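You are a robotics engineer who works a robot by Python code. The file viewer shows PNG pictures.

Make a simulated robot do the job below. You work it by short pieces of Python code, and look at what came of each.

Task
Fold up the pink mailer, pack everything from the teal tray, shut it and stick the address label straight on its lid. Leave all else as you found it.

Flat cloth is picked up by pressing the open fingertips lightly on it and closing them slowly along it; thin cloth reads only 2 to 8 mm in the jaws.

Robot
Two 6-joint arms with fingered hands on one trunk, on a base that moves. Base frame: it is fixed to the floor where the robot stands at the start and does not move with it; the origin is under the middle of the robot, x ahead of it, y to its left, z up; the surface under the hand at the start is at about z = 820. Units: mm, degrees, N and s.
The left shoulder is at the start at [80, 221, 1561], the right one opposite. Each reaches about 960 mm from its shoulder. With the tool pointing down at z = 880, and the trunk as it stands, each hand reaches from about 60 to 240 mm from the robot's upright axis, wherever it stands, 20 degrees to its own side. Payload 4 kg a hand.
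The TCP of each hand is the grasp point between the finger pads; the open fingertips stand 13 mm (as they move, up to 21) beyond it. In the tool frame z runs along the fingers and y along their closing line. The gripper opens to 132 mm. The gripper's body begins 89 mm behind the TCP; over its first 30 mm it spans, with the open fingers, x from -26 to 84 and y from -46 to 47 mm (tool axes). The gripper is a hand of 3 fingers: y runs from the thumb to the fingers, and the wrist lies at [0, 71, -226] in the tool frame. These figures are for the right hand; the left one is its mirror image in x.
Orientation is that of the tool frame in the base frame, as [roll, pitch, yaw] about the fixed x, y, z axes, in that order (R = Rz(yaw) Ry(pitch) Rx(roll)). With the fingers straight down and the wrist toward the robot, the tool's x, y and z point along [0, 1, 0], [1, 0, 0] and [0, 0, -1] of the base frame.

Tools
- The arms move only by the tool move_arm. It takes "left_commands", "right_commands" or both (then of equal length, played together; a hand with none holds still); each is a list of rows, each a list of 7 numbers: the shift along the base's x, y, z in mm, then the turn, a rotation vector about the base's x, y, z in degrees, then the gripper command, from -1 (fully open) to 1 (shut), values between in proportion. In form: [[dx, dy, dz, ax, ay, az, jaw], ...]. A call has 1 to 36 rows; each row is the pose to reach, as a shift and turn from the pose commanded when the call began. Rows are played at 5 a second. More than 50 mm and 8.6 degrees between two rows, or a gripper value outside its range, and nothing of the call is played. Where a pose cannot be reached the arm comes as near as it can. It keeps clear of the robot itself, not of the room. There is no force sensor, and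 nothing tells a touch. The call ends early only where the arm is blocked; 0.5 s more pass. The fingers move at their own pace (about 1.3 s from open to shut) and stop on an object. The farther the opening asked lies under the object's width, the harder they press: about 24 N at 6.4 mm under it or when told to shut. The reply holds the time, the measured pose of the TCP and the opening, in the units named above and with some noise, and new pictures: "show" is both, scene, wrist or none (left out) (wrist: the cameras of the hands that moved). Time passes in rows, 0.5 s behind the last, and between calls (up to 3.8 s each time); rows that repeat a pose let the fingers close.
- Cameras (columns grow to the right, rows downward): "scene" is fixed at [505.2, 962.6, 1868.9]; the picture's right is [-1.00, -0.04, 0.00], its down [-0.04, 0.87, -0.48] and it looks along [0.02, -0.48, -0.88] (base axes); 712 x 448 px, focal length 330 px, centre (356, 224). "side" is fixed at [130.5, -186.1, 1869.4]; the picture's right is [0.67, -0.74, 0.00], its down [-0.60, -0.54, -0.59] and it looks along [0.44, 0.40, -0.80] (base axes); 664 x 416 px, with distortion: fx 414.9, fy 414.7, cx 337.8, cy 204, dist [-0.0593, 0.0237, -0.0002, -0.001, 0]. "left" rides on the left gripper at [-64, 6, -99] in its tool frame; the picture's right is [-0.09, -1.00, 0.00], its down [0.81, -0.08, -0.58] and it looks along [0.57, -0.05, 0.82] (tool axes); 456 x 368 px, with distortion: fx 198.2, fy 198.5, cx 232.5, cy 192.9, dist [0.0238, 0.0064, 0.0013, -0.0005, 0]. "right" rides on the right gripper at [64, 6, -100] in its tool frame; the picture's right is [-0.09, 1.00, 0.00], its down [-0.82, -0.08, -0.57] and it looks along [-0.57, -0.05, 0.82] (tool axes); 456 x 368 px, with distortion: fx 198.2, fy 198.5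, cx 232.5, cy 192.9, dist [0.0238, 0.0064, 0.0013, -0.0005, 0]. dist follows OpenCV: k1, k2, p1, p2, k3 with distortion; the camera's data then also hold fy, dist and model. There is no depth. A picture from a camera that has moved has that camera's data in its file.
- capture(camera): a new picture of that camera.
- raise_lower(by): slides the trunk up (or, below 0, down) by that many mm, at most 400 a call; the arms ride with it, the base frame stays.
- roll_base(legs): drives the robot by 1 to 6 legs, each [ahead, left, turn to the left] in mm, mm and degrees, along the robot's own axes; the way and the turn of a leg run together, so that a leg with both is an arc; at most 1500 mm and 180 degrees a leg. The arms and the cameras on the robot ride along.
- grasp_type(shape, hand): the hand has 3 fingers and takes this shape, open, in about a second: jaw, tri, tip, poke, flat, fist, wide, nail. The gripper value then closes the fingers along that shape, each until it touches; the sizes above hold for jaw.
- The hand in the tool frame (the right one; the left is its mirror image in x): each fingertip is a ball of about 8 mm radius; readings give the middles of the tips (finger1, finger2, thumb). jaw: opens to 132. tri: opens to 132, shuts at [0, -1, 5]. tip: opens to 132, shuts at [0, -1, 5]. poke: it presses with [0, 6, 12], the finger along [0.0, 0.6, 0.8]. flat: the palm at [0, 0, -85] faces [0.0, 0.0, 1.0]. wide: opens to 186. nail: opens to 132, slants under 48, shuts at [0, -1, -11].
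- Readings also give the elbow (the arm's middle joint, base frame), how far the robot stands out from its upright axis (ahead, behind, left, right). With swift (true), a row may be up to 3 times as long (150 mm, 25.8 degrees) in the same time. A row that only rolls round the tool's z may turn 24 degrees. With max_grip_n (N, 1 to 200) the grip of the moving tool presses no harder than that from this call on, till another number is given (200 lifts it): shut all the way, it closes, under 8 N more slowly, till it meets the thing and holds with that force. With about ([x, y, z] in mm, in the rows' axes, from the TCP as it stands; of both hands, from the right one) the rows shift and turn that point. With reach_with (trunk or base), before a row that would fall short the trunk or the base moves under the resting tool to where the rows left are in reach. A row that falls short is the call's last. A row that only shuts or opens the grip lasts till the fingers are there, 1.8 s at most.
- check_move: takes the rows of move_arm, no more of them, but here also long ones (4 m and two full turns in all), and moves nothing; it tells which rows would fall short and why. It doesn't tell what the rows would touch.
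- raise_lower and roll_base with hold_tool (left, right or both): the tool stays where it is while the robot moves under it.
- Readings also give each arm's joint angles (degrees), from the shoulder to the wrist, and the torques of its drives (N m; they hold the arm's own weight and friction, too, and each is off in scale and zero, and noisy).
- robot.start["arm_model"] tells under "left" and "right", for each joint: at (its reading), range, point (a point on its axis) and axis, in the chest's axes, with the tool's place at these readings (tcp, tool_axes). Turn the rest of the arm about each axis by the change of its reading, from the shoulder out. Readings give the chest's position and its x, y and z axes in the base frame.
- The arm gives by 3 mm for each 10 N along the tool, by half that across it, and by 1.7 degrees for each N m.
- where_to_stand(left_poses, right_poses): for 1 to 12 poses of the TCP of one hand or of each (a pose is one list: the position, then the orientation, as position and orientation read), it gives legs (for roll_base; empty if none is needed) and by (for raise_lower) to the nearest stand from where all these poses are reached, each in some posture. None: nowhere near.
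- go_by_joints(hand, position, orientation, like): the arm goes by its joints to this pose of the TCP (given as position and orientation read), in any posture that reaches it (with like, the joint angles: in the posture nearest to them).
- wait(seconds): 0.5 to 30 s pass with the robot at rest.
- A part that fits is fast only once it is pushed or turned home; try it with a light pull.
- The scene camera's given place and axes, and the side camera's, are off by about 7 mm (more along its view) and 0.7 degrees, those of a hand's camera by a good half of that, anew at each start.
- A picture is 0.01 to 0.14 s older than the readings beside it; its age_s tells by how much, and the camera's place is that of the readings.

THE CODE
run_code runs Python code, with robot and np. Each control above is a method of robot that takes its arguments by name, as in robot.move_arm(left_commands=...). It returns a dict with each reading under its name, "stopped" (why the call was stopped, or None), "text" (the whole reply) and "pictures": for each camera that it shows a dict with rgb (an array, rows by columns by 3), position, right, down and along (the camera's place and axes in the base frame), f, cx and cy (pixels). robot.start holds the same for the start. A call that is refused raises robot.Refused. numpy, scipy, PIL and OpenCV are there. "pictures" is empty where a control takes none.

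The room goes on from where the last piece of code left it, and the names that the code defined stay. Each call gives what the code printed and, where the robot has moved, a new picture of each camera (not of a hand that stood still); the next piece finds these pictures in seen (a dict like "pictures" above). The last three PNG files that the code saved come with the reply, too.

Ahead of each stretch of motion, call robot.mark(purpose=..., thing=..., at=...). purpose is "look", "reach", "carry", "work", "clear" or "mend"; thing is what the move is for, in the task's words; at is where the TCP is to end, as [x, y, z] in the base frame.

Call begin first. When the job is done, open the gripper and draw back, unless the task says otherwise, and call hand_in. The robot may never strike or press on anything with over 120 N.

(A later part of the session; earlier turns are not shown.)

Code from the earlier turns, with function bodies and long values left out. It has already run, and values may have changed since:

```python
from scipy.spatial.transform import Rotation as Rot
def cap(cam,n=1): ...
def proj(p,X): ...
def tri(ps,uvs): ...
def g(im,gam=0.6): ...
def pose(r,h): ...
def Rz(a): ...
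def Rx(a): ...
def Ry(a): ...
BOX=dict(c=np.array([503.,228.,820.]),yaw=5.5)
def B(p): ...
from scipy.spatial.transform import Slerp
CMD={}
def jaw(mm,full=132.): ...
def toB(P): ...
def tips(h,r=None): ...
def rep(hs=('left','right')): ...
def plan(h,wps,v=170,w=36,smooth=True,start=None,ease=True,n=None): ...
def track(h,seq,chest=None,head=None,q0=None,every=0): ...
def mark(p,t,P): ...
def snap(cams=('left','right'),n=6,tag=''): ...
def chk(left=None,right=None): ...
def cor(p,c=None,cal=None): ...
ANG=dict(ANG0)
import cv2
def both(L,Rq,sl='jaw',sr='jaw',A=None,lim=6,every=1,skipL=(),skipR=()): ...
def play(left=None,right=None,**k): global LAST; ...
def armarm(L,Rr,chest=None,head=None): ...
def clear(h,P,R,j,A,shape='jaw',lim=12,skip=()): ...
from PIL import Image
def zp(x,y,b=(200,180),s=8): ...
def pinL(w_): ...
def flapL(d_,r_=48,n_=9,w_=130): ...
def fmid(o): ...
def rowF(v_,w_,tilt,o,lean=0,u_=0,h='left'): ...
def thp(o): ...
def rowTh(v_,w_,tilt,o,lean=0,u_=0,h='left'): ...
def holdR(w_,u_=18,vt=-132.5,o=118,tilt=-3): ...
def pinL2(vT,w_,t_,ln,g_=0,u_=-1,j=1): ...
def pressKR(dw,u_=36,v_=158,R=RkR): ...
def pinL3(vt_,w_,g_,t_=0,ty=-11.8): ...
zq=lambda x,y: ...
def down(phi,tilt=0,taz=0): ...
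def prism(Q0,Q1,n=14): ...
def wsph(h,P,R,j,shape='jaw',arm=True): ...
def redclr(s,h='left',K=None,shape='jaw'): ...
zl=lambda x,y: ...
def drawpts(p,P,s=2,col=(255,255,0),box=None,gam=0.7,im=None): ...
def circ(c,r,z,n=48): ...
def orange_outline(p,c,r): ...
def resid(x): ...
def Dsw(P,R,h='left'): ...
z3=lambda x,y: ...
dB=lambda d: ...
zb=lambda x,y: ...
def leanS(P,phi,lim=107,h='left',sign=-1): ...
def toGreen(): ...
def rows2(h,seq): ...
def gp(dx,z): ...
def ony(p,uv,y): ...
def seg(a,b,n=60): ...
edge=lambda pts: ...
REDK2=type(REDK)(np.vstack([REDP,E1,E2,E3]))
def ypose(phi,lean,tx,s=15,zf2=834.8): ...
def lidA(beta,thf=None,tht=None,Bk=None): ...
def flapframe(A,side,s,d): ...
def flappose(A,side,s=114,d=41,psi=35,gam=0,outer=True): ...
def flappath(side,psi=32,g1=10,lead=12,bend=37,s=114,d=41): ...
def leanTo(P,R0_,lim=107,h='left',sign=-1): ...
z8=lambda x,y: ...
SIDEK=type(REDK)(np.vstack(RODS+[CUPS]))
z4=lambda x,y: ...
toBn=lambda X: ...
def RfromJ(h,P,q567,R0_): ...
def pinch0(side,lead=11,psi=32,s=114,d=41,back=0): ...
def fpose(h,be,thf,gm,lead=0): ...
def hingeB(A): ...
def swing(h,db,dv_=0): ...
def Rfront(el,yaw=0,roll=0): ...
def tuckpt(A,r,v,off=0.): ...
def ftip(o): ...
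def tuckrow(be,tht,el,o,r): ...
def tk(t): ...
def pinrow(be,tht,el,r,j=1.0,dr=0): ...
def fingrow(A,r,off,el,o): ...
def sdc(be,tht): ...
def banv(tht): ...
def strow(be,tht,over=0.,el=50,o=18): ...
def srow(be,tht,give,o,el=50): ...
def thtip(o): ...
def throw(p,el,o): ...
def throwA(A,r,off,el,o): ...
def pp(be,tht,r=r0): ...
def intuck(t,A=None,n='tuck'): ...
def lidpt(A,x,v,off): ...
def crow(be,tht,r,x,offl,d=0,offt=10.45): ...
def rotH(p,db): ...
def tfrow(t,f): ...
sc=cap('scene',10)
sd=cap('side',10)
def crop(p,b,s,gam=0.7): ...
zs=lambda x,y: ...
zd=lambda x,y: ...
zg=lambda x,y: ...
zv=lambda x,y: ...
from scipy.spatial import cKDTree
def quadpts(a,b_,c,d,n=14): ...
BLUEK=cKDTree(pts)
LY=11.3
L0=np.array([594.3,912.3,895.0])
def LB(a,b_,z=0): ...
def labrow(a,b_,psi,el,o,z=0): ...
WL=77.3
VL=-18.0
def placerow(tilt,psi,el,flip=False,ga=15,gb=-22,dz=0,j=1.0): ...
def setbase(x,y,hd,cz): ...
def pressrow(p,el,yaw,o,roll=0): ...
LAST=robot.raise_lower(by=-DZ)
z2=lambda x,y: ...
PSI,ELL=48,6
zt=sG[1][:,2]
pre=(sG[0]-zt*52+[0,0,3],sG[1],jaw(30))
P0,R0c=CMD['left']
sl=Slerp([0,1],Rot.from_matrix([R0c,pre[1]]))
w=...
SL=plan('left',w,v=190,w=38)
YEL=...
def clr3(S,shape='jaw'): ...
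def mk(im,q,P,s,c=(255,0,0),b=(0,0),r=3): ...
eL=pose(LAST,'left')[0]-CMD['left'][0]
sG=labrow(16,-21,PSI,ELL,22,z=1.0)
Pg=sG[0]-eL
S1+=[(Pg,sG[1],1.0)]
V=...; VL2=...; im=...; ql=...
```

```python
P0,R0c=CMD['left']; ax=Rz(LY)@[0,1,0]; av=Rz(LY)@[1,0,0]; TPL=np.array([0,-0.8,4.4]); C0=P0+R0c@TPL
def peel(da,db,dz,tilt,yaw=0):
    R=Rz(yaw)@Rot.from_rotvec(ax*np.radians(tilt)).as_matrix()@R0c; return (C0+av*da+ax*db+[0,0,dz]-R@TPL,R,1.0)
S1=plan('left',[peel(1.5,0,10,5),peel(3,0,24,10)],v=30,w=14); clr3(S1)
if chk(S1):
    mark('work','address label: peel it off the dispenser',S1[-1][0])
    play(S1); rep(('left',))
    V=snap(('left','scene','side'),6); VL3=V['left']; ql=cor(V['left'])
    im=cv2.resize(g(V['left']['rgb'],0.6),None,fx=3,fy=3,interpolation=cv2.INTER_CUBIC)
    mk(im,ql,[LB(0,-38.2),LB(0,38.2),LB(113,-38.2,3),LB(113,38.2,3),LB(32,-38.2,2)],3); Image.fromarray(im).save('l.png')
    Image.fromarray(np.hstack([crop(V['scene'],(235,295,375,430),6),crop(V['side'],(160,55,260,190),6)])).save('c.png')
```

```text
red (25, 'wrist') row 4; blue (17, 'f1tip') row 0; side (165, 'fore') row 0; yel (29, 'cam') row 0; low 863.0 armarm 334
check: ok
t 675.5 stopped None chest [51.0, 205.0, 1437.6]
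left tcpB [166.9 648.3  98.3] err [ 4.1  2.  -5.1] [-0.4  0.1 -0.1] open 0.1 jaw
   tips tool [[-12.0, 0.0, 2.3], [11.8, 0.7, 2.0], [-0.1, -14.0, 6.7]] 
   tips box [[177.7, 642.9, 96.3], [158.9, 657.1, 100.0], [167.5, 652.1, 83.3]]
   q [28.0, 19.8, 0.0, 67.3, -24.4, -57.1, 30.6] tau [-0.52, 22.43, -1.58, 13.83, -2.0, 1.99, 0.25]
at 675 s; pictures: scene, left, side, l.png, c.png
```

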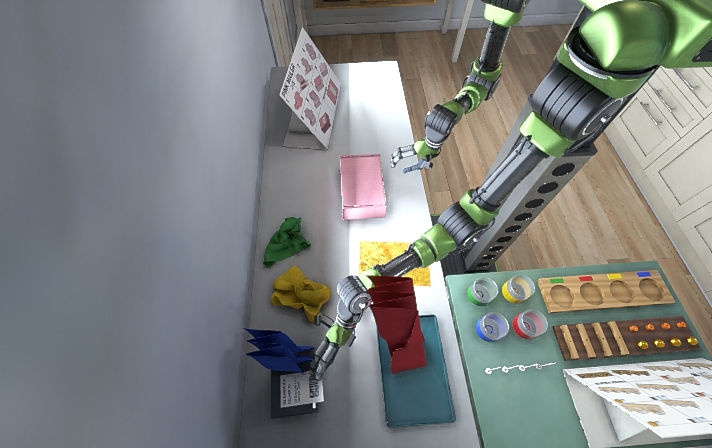

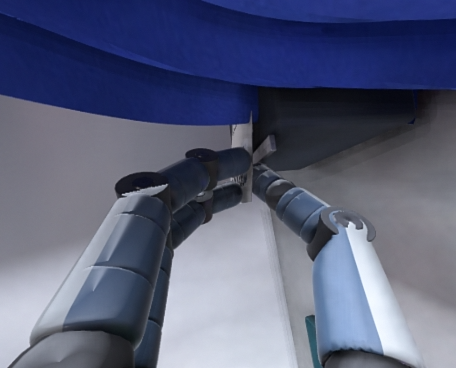

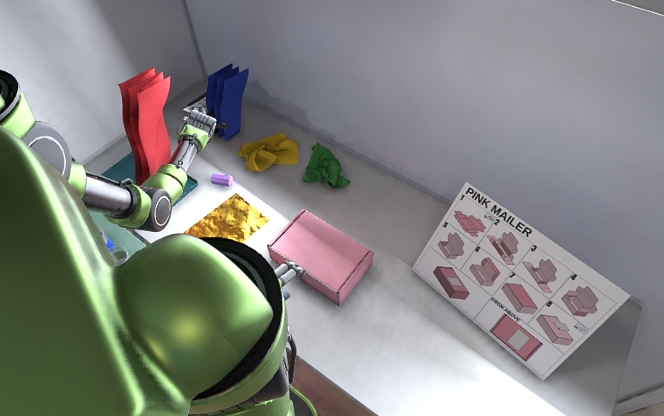

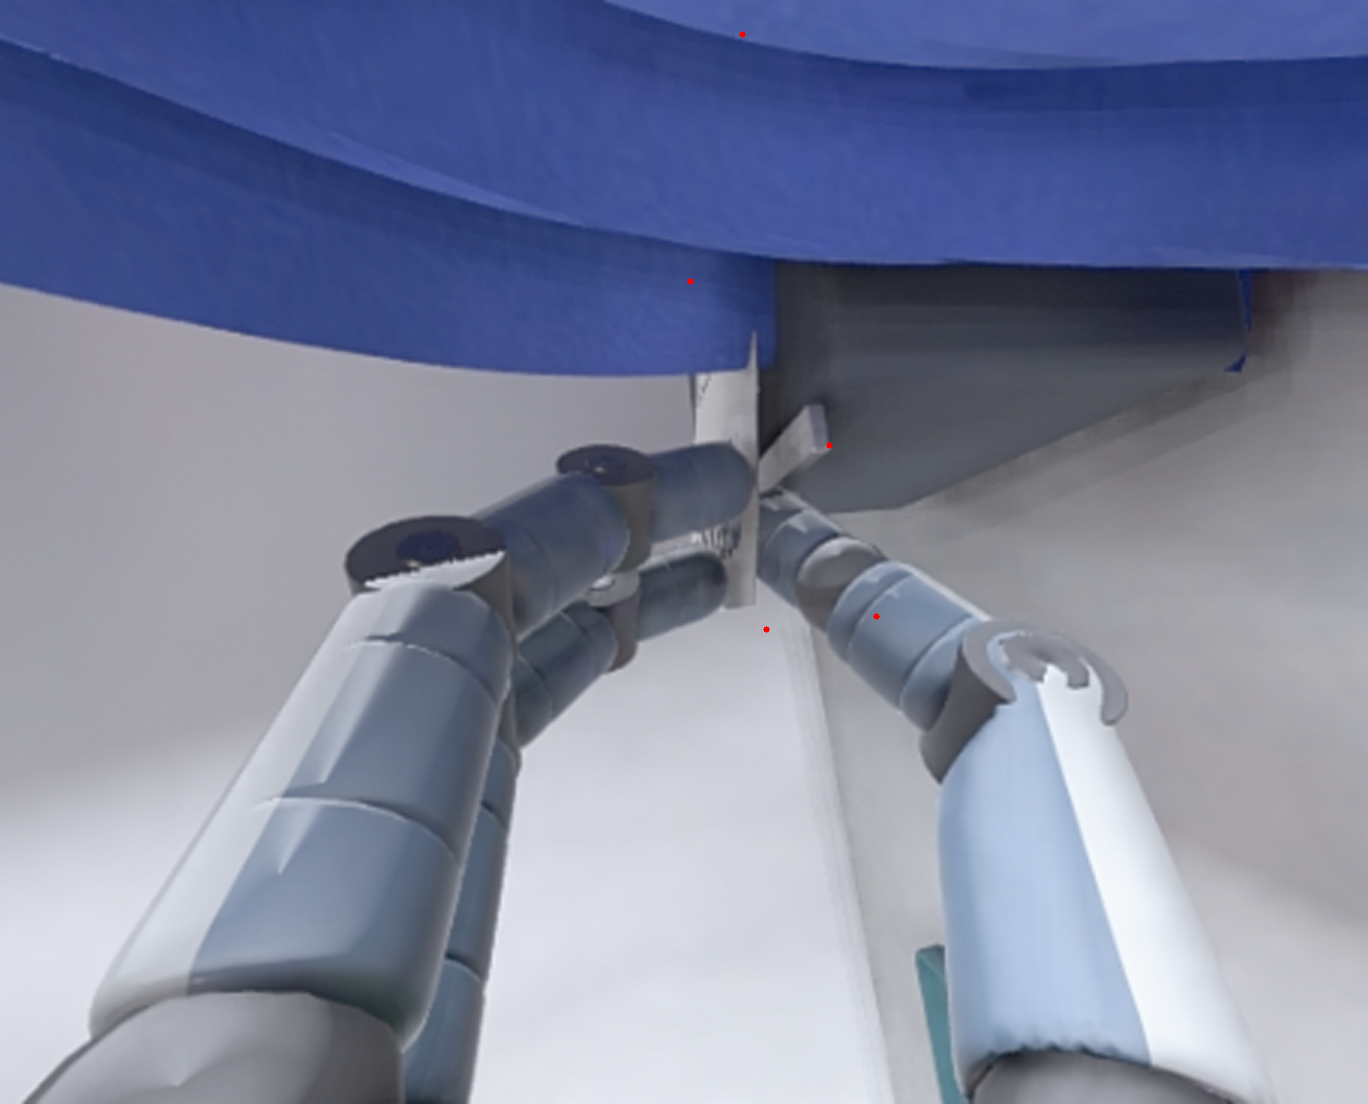

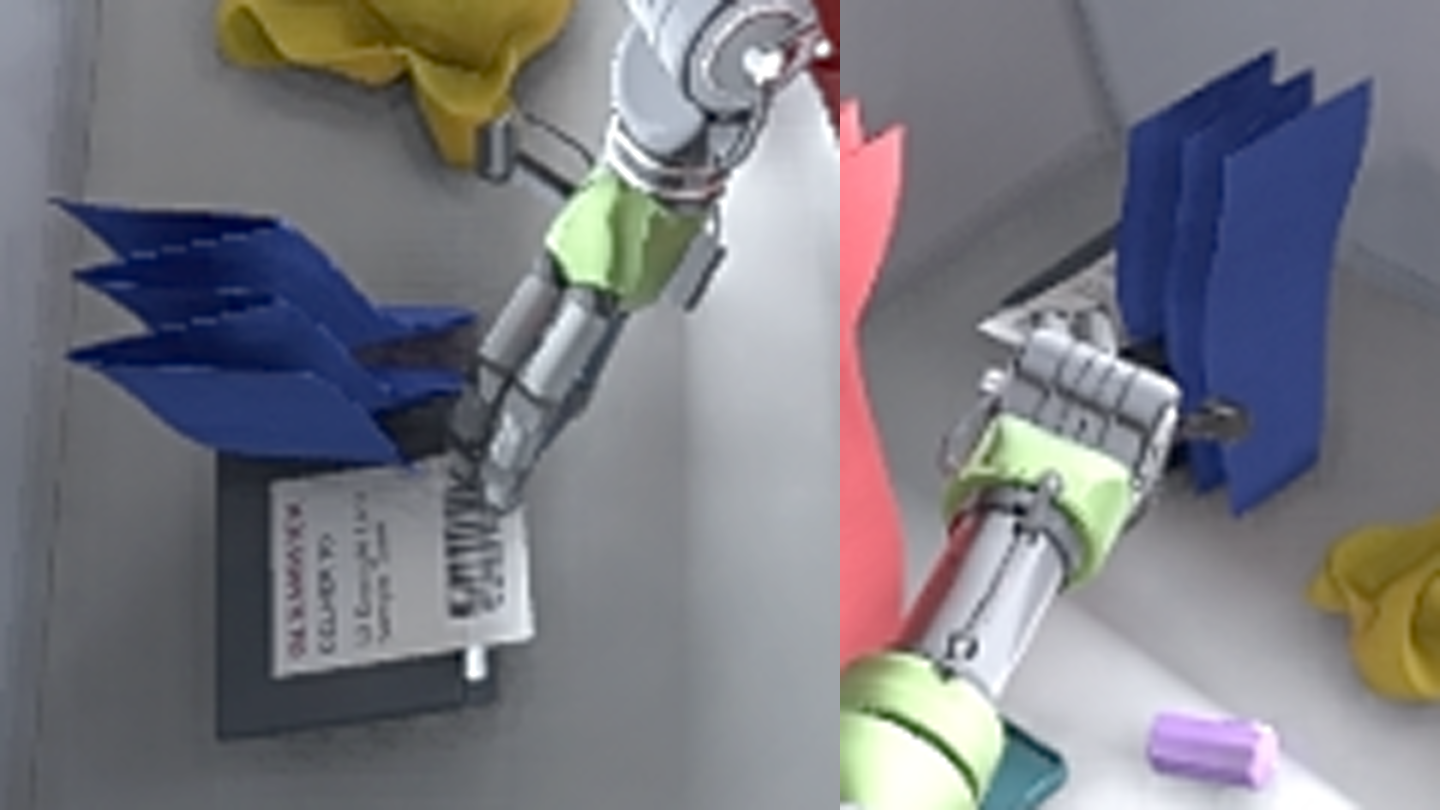

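```python
sc3=cap('scene',12); sc3['cam']='scene'; sd3=cap('side',12); sd3['cam']='side'; l3=cap('left',8); l3['cam']='left'
r=robot.capture(camera='left'); print(r['text'][:900])
Image.fromarray(np.hstack([crop(sc,(262,355,337,425),10,0.6),crop(sc3,(262,355,337,425),10,0.6)])).save('a.png')
Image.fromarray(np.hstack([crop(sd,(175,85,235,145),11,0.6),crop(sd3,(175,85,235,145),11,0.6)])).save('b.png')
Image.fromarray(np.hstack([crop(VL2,(195,90,305,220),7,0.5),crop(l3,(205,90,315,220),7,0.5)])).save('c.png')
```

```text
taken
at 675 s; pictures: a.png, b.png, c.png
```

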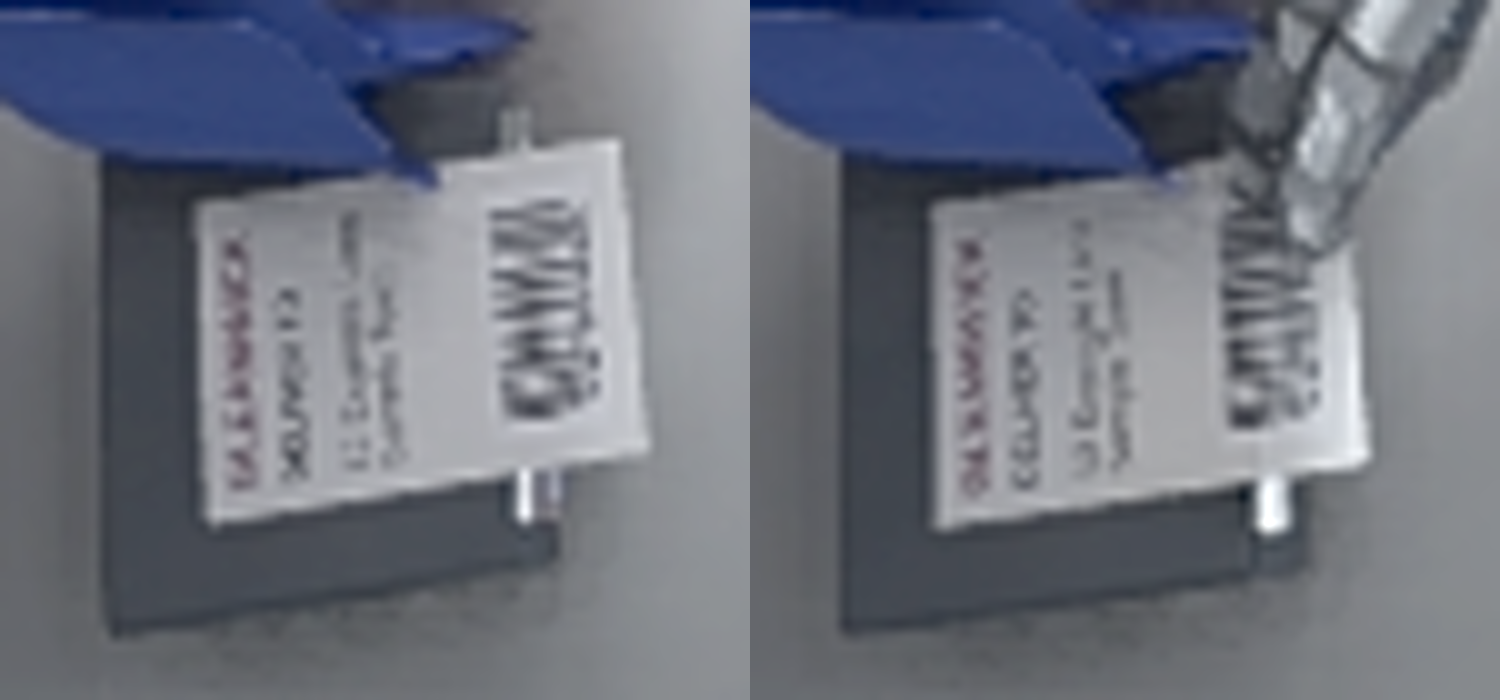

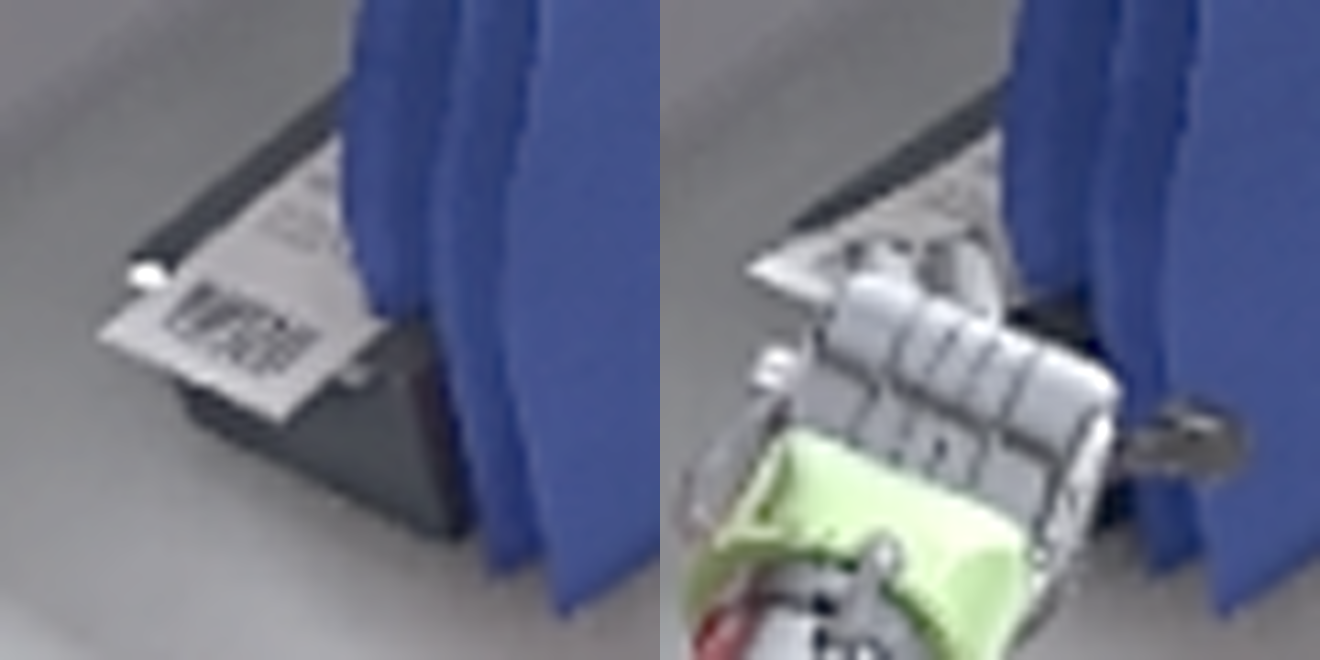

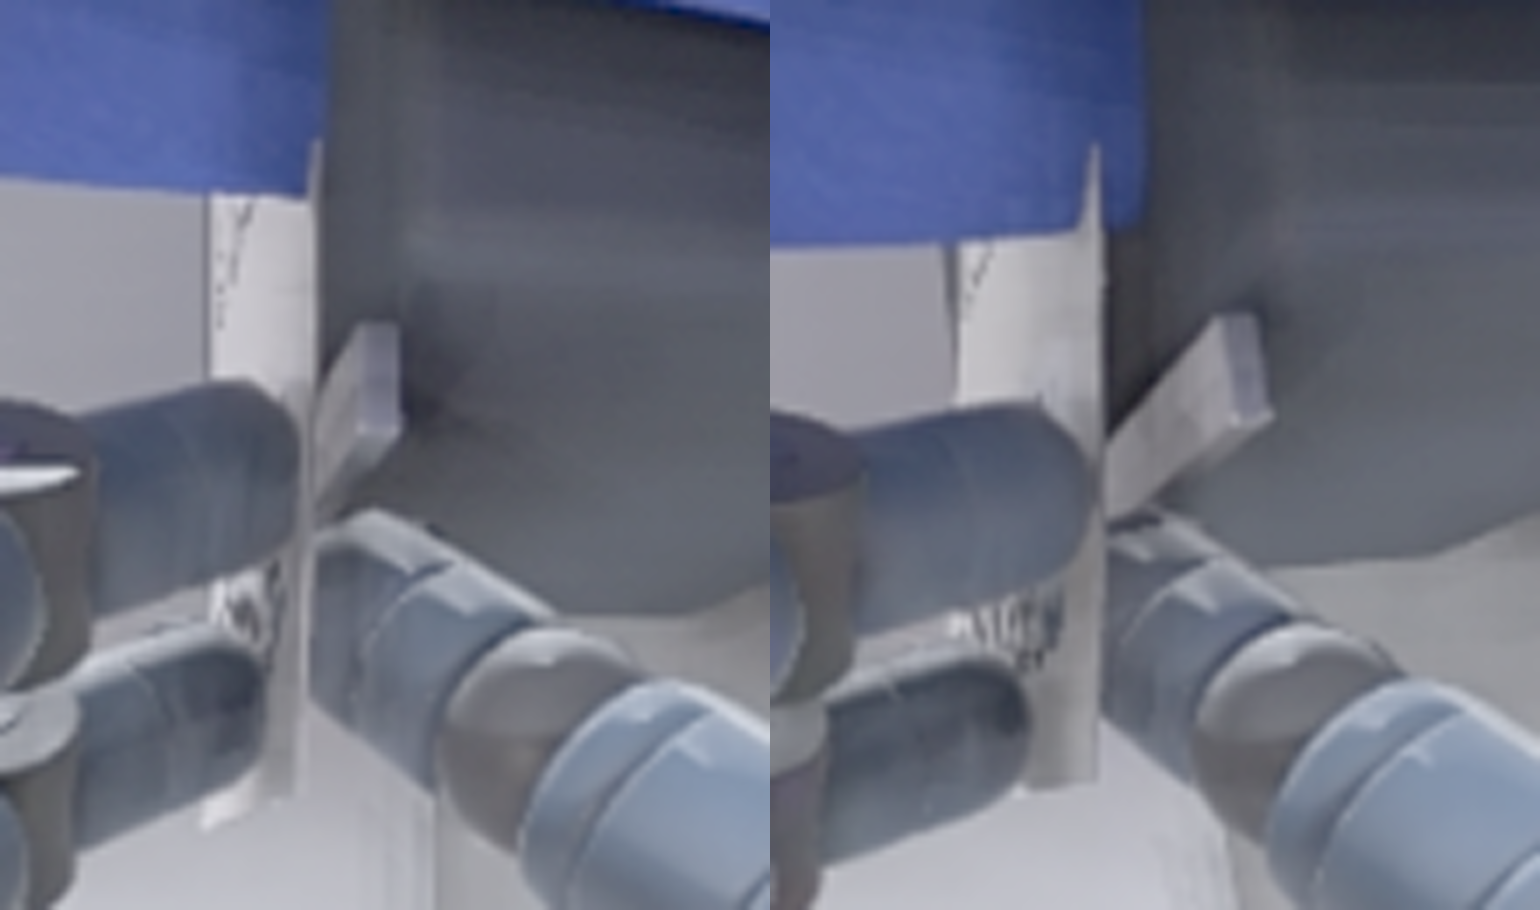

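```python
def look_label(n=5):
    global V
    V=snap(('left','scene','side'),n)
    Image.fromarray(crop(V['left'],(150,60,400,260),5,0.55)).save('l.png')
    Image.fromarray(np.hstack([crop(V['scene'],(255,335,355,425),8,0.6),crop(V['side'],(170,75,250,165),8,0.6)])).save('c.png')
    print([np.round(Rz(LY).T@(t-L0),1) for t in tips('left')])
S1=plan('left',[peel(1,0,12,6),peel(-3,0,6,3),peel(-10,0,4,2)],v=25,w=14); clr3(S1)
if chk(S1):
    mark('work','address label: draw it out of the dispenser',S1[-1][0])
    play(S1); rep(('left',)); look_label()
```

```text
red (25, 'wrist') row 0; blue (17, 'f1tip') row 0; side (159, 'fore') row 6; yel (29, 'cam') row 5; low 866.0 armarm 330
check: ok
t 677.4 stopped None chest [47.4, 202.7, 1437.2]
left tcpB [151.7 647.1  82.3] err [ 2.1  2.  -0.7] [-0.2  0.   0.2] open 0.1 jaw
   tips tool [[-11.4, 1.0, 2.7], [12.2, 3.1, 2.6], [0.0, -11.1, 4.2]] 
   tips box [[162.6, 642.6, 82.7], [143.8, 656.8, 85.3], [153.1, 649.5, 70.8]]
   q [29.3, 16.5, 0.0, 65.6, -24.6, -45.2, 35.6] tau [-1.69, 14.64, -1.37, 7.17, -0.43, 0.64, -0.12]
[array([ 14.3, -29.7,   9.7]), array([ -3.1, -13.8,  12.3]), array([  5.5, -21.9,  -2.2])]
at 677 s; pictures: scene, left, side, l.png, c.png
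```

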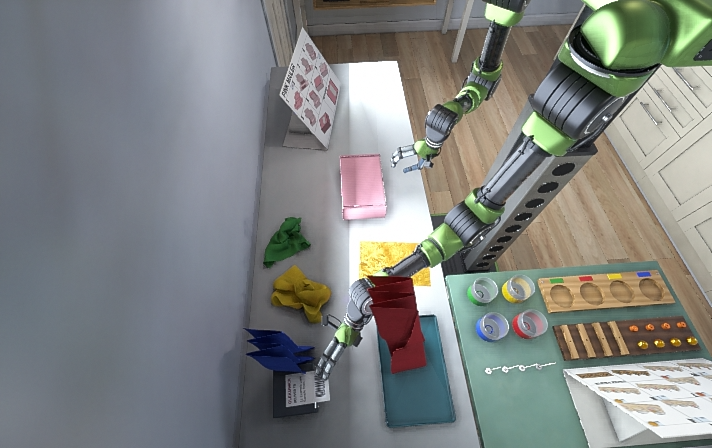

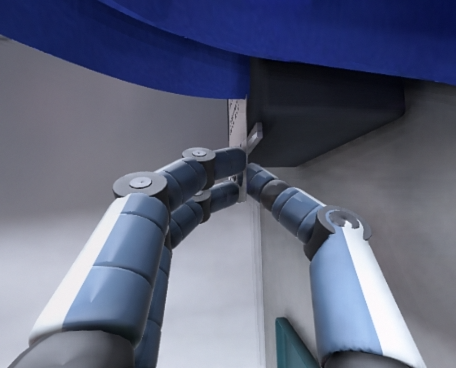

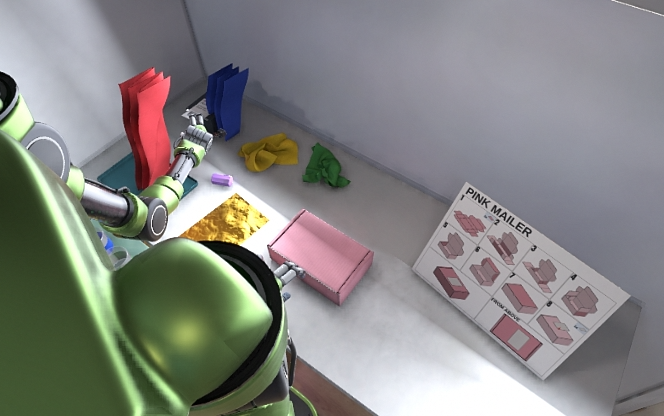

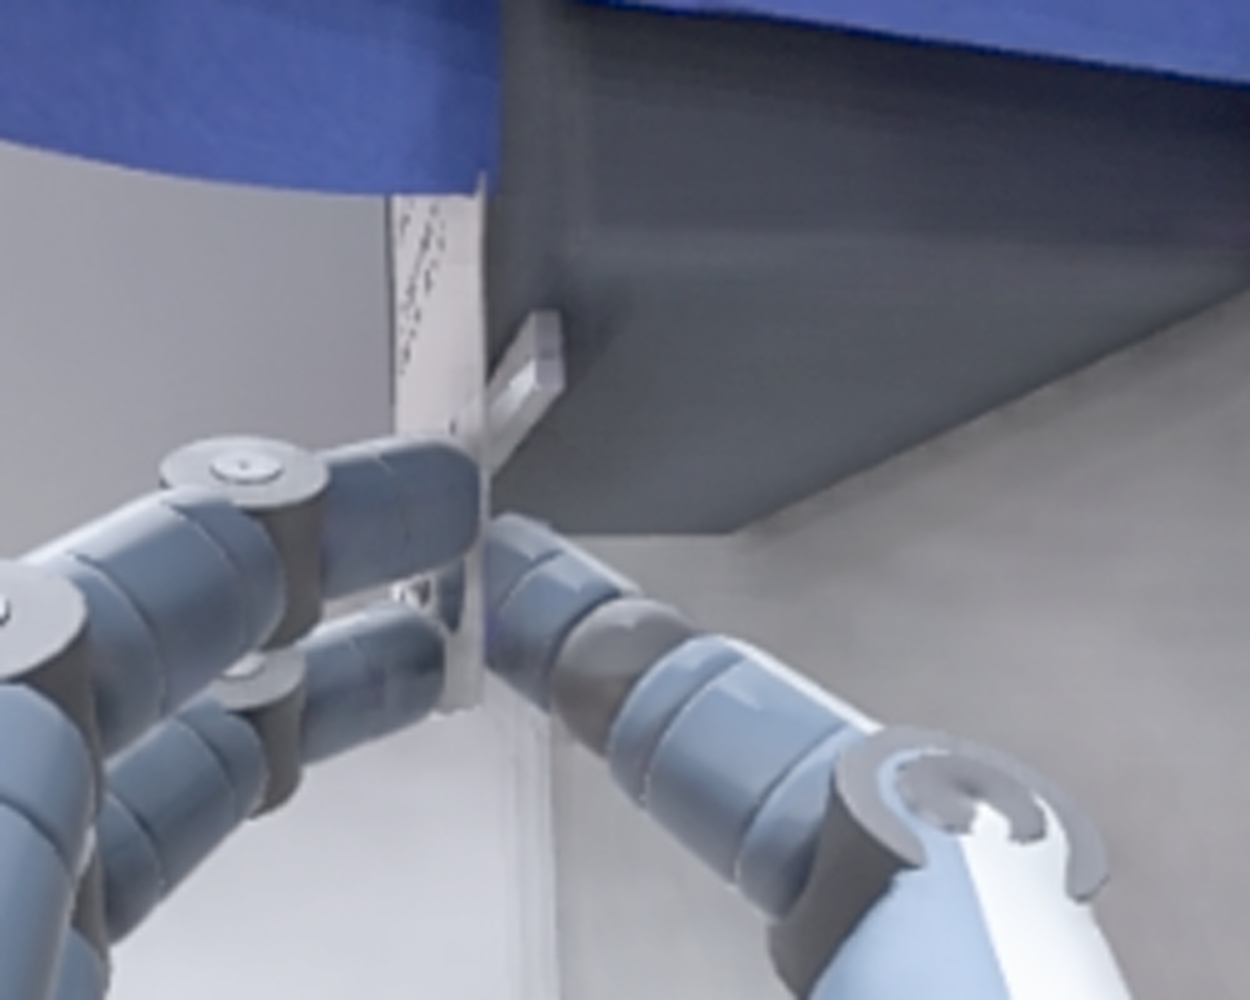

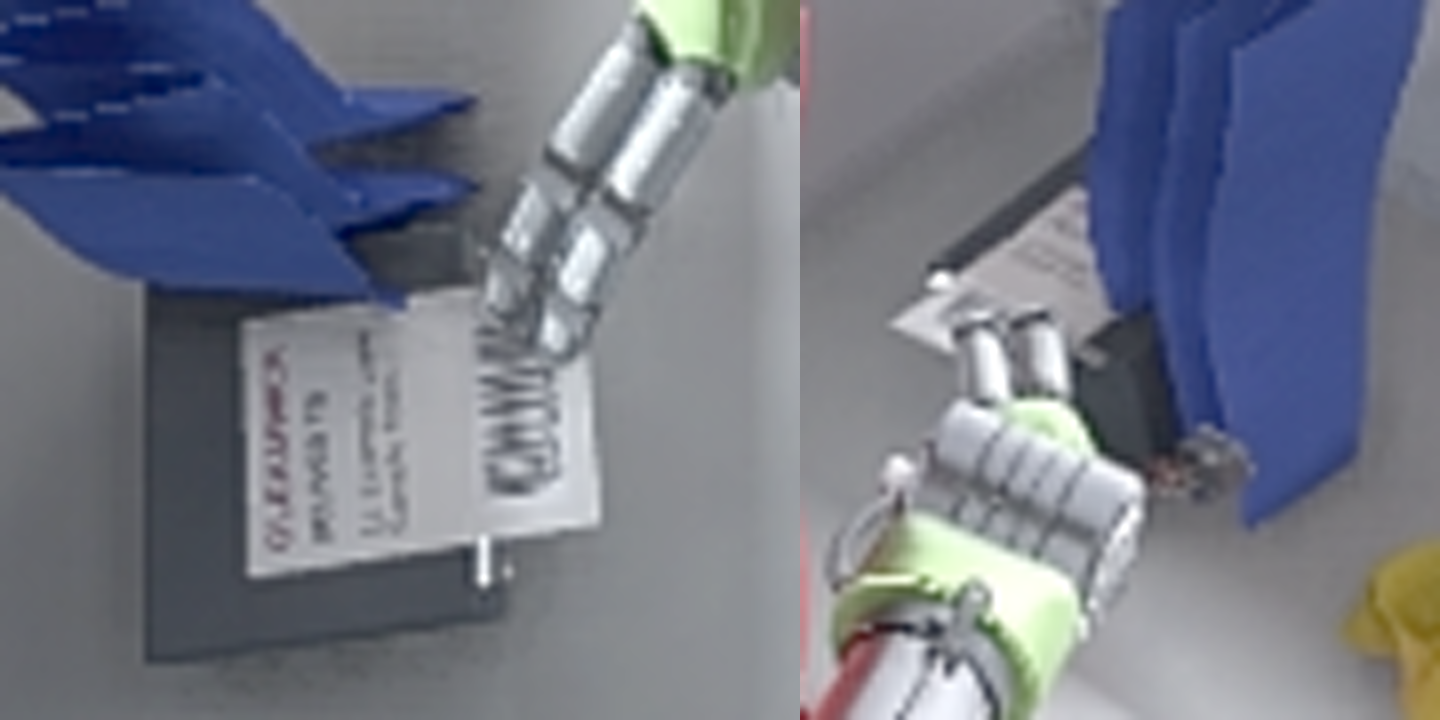

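```python
Rlab0=Rz(LY)                      # label axes at the pinch
RLT=R0c.T@Rlab0                   # label axes in the tool frame
GA,GB=16.5,-21.5
def labrowW(C,yaw,tilt,roll=0):
    Rl=Rz(yaw)@Ry(tilt)@Rx(roll); R=Rl@RLT.T; return (np.array(C,float)-R@TPL,R,1.0)
LG=np.array([[a-GA,b_-GB,0] for a in np.linspace(0,113.4,7) for b_ in np.linspace(-38.2,38.2,5)])
def labpts(s): return s[0]+s[1]@TPL+LG@(s[1]@RLT).T
Cn=CMD['left'][0]+CMD['left'][1]@TPL; print(Cn)
YF=BOX['yaw']+180
Cf=B(np.array([-56.7,VL,WL])+Rz(180)@Ry(24)@np.array([GA-113.4,GB,0])); print(Cf,toB(Cf))
w=[labrowW(Cn-av*28+[0,0,6],LY+6,3)+(80,),labrowW((548,868,918),LY+24,4)+(100,),labrowW((535,790,945),LY+40,7),labrowW((520,660,985),LY+58,16),labrowW((505,520,1000),LY+92,24),labrowW((520,380,1000),LY+132,25),labrowW(Cf+[-4,25,42],YF-8,24),labrowW(Cf+[0,0,32],YF,24)]
SL=plan('left',w,v=190,w=38); track('left',SL,every=4); clr3(SL)
print('D',max(Dsw(*s[:2]) for s in SL))
for nm,K in (('red',REDK2),('blue',BLUEK),('yel',YEL)): print(nm,[int(K.query(labpts(s))[0].min()) for s in SL[:18]])
both(SL,None,lim=15); chk(SL)
```

```text
[603.19 890.87 903.62]
[552.07 236.66 938.71] [ 31.82   3.5  116.71]
left 0 [ 29.  16.  66. -26. -47.  38.] m 53
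left 4 [ 21.  17.  68. -38. -68.  66.] m 47
left 8 [   5.   22.   73.  -35. -105.   88.] m 10
left 12 [  -1.   30.   66.  -18. -125.  118.] m -10
left 16 [  -3.   36.   58.    6. -126.  156.] m -11
left 20 [  -3.   35.   60.   23. -119.  190.] m -18
left 24 [  -6.   28.   69.   31. -106.  223.] m -51
left 26 [  -8.   24.   74.   32. -100.  234.] m -62
left 27 rows, margin -62.0 max step 10.1 end [  -8.   24.   74.   32. -100.  234.]
red (27, 'wrist') row 0; blue (36, 'f1tip') row 0; side (155, 'fore') row 1; yel (30, 'cam') row 0; low 867.0 armarm 239
D 667
red [154, 138, 122, 104, 83, 57, 35, 19, 32, 41, 44, 60, 92, 126, 160, 185, 212, 239]
blue [2, 4, 9, 21, 27, 31, 50, 68, 86, 108, 134, 162, 192, 222, 252, 281, 310, 338]
yel [139, 139, 138, 136, 129, 111, 96, 89, 86, 83, 87, 97, 109, 112, 113, 120, 134, 154]
hand-hand min (117, 'f1tip', 'f1tip') row 26 of 27
check: left hand would fall short: row 11, 12, 13, 14, 15, 16, 17, 18, 19, 20, 21, 22, 23, 24, 25, 26, 27 (row 11: joint 5 at its end (1 is at the shoulder); short by 13.0 mm and 2.0 degrees; another posture of the arm reaches the last pose; with reach_with the robot looks for a place from which the rows are in reach)
left fingertips at the last pose, as now bent (base frame): [[545.0, 245.0, 966.0], [562.0, 231.0, 975.0], [559.0, 239.0, 958.0]]
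at 677 s; pictures: scene, side
```

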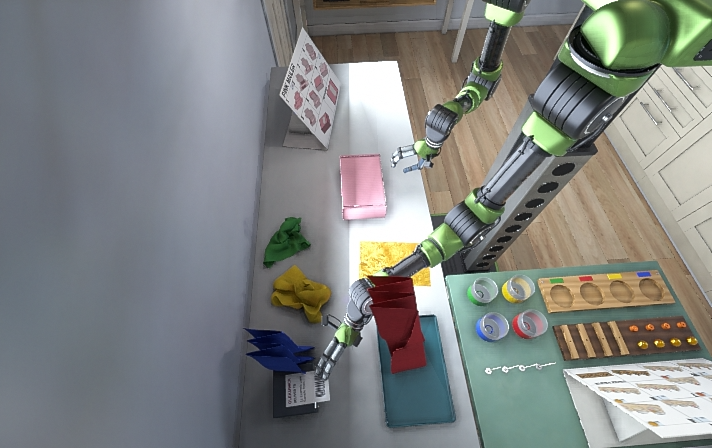

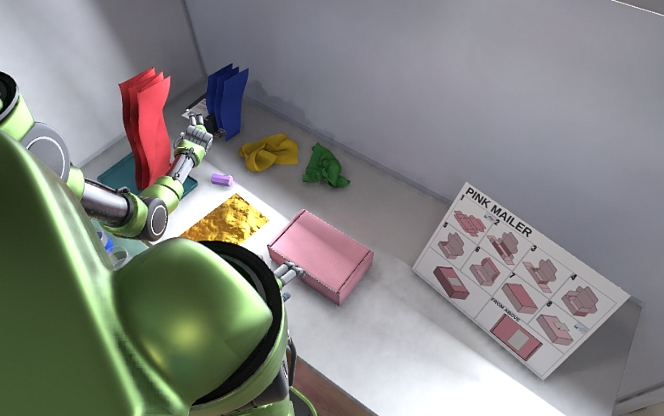

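```python
YF=BOX['yaw']-180
for tl in (14,16,18,20,22,24):
    Cf=B(np.array([-56.7,VL,WL])+Rz(180)@Ry(tl)@np.array([GA-113.4,GB,0])); s=labrowW(Cf,YF,tl)
    print(tl,clear('left',*s,ANG,lim=12,skip=('dL','dR','tuck','eFL','eFR','eBL','eBR','iL','iR')),'| open 8:',clear('left',s[0],s[1],jaw(8),ANG,lim=6,skip=('dL','dR','tuck','eFL','eFR','eBL','eBR','iL','iR')))
TL_=20
Cf=B(np.array([-56.7,VL,WL])+Rz(180)@Ry(TL_)@np.array([GA-113.4,GB,0]))
w=[labrowW(Cn-av*28+[0,0,5],LY+7,2)+(80,),labrowW((546,868,916),LY+22,2)+(100,),labrowW((540,785,940),LY+22,3),labrowW((555,650,970),LY-2,5),labrowW((560,520,990),LY-48,9),labrowW((550,400,995),LY-102,14),labrowW((545,295,990),LY-152,18),labrowW(Cf+[0,0,38],YF,TL_)]
SL=plan('left',w,v=190,w=39); track('left',SL,every=4); clr3(SL)
print('D',min(Dsw(*s[:2]) for s in SL),max(Dsw(*s[:2]) for s in SL))
for nm,K in (('red',REDK2),('blue',BLUEK),('yel',YEL)): print(nm,[int(K.query(labpts(s))[0].min()) for s in SL[:18]])
print([redclr(s,K=REDK2)[0] for s in SL])
both(SL,None,lim=15); chk(SL)
```

```text
14 th1/lid:-5 th1/Bk:-4 th0/lid:1 th0/Bk:2 th2/lid:5 thtip/lid:9 | open 8: th1/lid:-6 th1/Bk:-6 th0/lid:1 th0/Bk:1 th2/lid:1 thtip/lid:5
16 th1/lid:0 th1/Bk:1 th0/lid:5 th0/Bk:6 th2/lid:9 | open 8: th1/lid:-2 th1/Bk:-1 th0/lid:4 th0/Bk:5 th2/lid:5
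18 th1/lid:5 th1/Bk:6 th0/lid:10 th0/Bk:10 | open 8: th1/lid:3 th1/Bk:3
20 th1/lid:9 th1/Bk:10 | open 8: 
22  | open 8: 
24  | open 8: 
left 0 [ 29.  16.  66. -26. -46.  38.] m 53
left 4 [ 21.  13.  74. -38. -66.  64.] m 49
left 8 [  4.  -2.  99. -36. -76.  57.] m 39
left 12 [ -2. -13. 114. -25. -70.  33.] m 33
left 16 [  4. -19. 121.  -4. -64.  -5.] m 26
left 20 [ 11. -17. 121.  17. -72. -45.] m 26
left 24 [ 12.  -8. 114.  29. -86. -72.] m 29
left 28 [  5.   4. 102.  34. -96. -94.] m 19
left 32 [  -4.   19.   80.   34. -101. -116.] m 14
left 34 [  -7.   26.   69.   33. -101. -125.] m 14
left 35 rows, margin 13.9 max step 10.5 end [  -7.   26.   69.   33. -101. -125.]
red (28, 'wrist') row 0; blue (35, 'f1tip') row 0; side (156, 'fore') row 1; yel (30, 'cam') row 0; low 867.0 armarm 239
D 414 643
red [155, 139, 119, 95, 77, 61, 52, 53, 69, 91, 111, 132, 152, 172, 192, 212, 234, 255]
blue [1, 5, 12, 22, 18, 28, 37, 51, 57, 81, 114, 149, 182, 209, 230, 245, 263, 281]
yel [139, 139, 138, 135, 121, 96, 74, 64, 69, 75, 79, 82, 85, 87, 89, 94, 103, 110]
[28, 35, 47, 50, 53, 56, 64, 80, 103, 127, 147, 166, 184, 199, 212, 225, 219, 212, 202, 193, 183, 173, 165, 159, 159, 161, 165, 173, 182, 195, 213, 236, 254, 260, 262]
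hand-hand min (120, 'f1tip', 'f1tip') row 33 of 35
check: ok
at 677 s; pictures: scene, side
```

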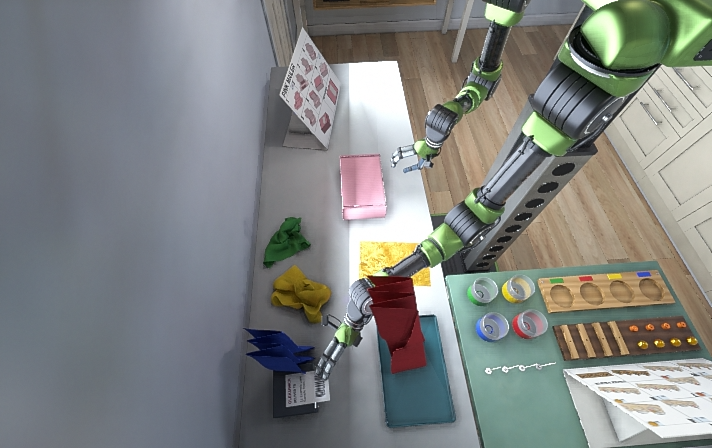

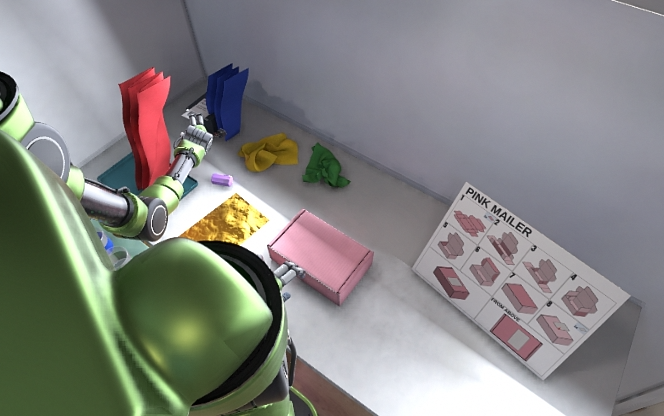

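```python
SLall=SL
S1=plan('left',w[:4],v=170,w=36); clr3(S1)
mark('carry','address label',Cf)
play(S1); rep(('left',))
V=snap(('left','scene','side'),6)
def labover(p,b,s,pts,gam=0.7):
    im=crop(p,b,s,gam); mk(im,cor(p),pts,s,(255,0,0),b[:2],2); return im
sm=pose(LAST,'left'); LP=labpts(sm)
def around(p,P,hw,hh):
    c=proj(cor(p),np.array(P)[None])[0].round().astype(int); H_,W_=p['rgb'].shape[:2]; x=int(np.clip(c[0]-hw,0,W_-2*hw)); y=int(np.clip(c[1]-hh,0,H_-2*hh)); return (x,y,x+2*hw,y+2*hh)
Image.fromarray(labover(V['left'],(0,0,456,368),2,LP,0.6)).save('l.png')
Image.fromarray(np.hstack([labover(V[c],around(V[c],LP.mean(0),45,45),8,LP) for c in ('scene','side')])).save('c.png')
```

```text
red (28, 'wrist') row 0; blue (35, 'f1tip') row 0; side (156, 'fore') row 1; yel (30, 'cam') row 0; low 867.0 armarm 260
t 680.3 stopped None chest [47.8, 201.7, 1436.9]
left tcpB [ 76.9 411.3 145.9] err [ 0.8  0.4 -3.6] [-0.  0.  0.] open 0.1 jaw
   tips tool [[-11.4, 1.0, 2.7], [12.2, 3.1, 2.6], [-0.2, -10.8, 4.1]] 
   tips box [[87.6, 406.3, 145.7], [69.5, 421.2, 149.3], [78.0, 413.4, 134.6]]
   q [0.4, -6.0, 0.0, 104.6, -33.8, -75.3, 51.6] tau [-1.84, 6.69, -1.61, 7.85, -0.66, 0.52, -0.14]
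at 680 s; pictures: scene, left, side, l.png, c.png
```

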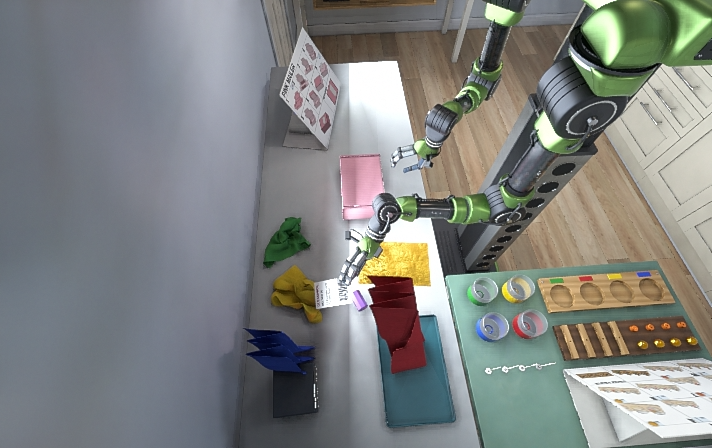

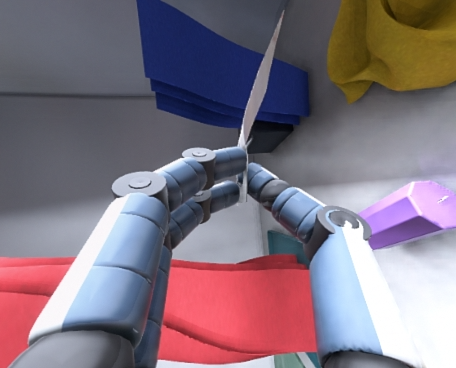

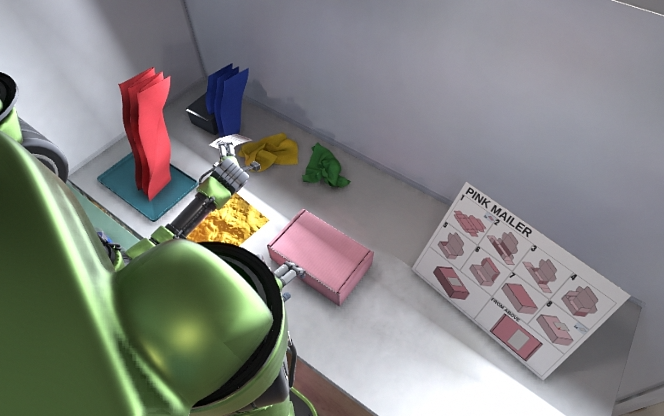

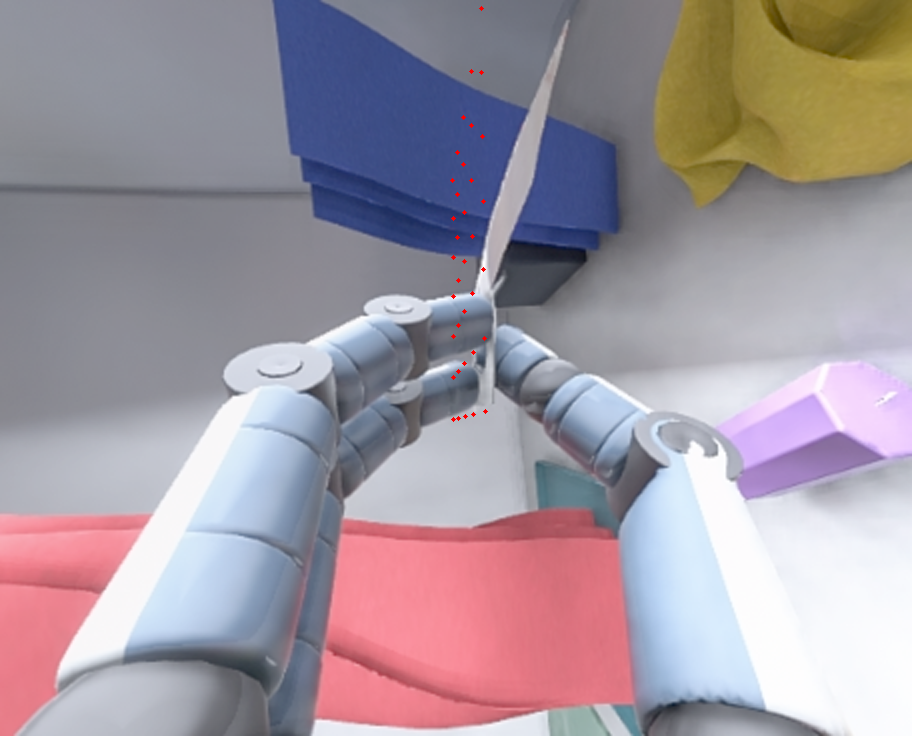

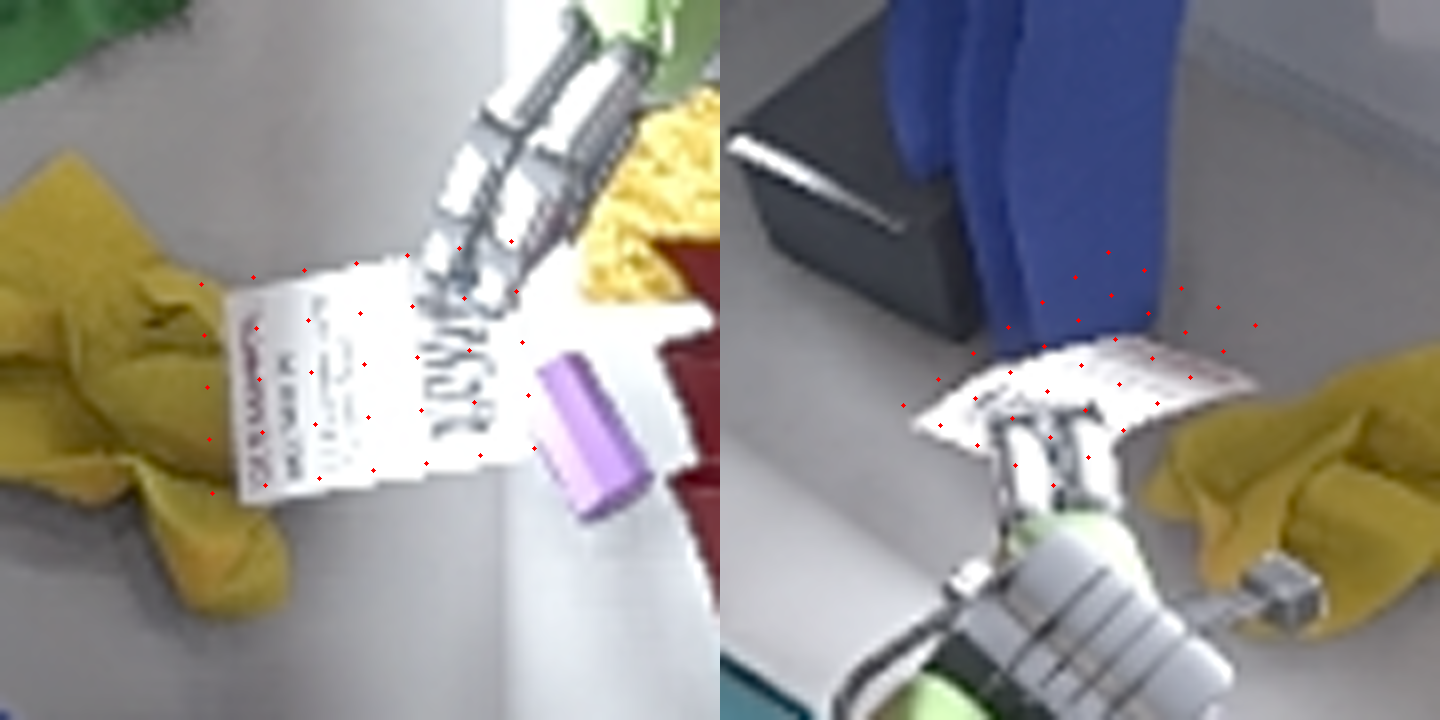

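```python
bs,bd=around(V['scene'],LP.mean(0),45,45),around(V['side'],LP.mean(0),45,45)
qs,qd,ql=cor(V['scene']),cor(V['side']),cor(V['left'])
a_=lambda x,y: zp(x,y,bs[:2],8); d_=lambda x,y: zp(x-720,y,bd[:2],8)
def inlab(X,sm): return np.round((X-sm[0]-sm[1]@TPL)@(sm[1]@RLT)+[GA,GB,0],1)
for n,(ps,uv) in dict(farL=([qs,qd],[a_(242,503),d_(1135,337)]),farR=([qs,qd,ql],[a_(225,293),d_(1258,384),z2(568,19)]),farR2=([qs,qd],[a_(225,293),d_(1258,384)])).items():
    X,e=tri(ps,uv); print(n,np.round(X,1),inlab(X,sm),e)
    print('   in left',(proj(ql,X[None])[0]+0.5)*2)
Image.fromarray(crop(V['left'],(215,0,305,215),5,0.7)).save('l.png')
```

```text
farL [637.5 717.3 918.4] [111.8  31.2 -39.8] [array([-0.5, -0.2]), array([-0.4,  0.2])]
   in left [538.52 181.21]
farR [647.6 644.7 934.5] [108.6 -42.  -23.9] [array([0.3, 0.1]), array([ 0.4, -0.2]), array([-0.1,  1.2])]
   in left [568.21  21.88]
farR2 [647.4 644.9 934.6] [108.5 -41.8 -23.9] [array([0.3, 0.2]), array([ 0.3, -0.2])]
   in left [567.73  23.18]
at 680 s; pictures: l.png
```

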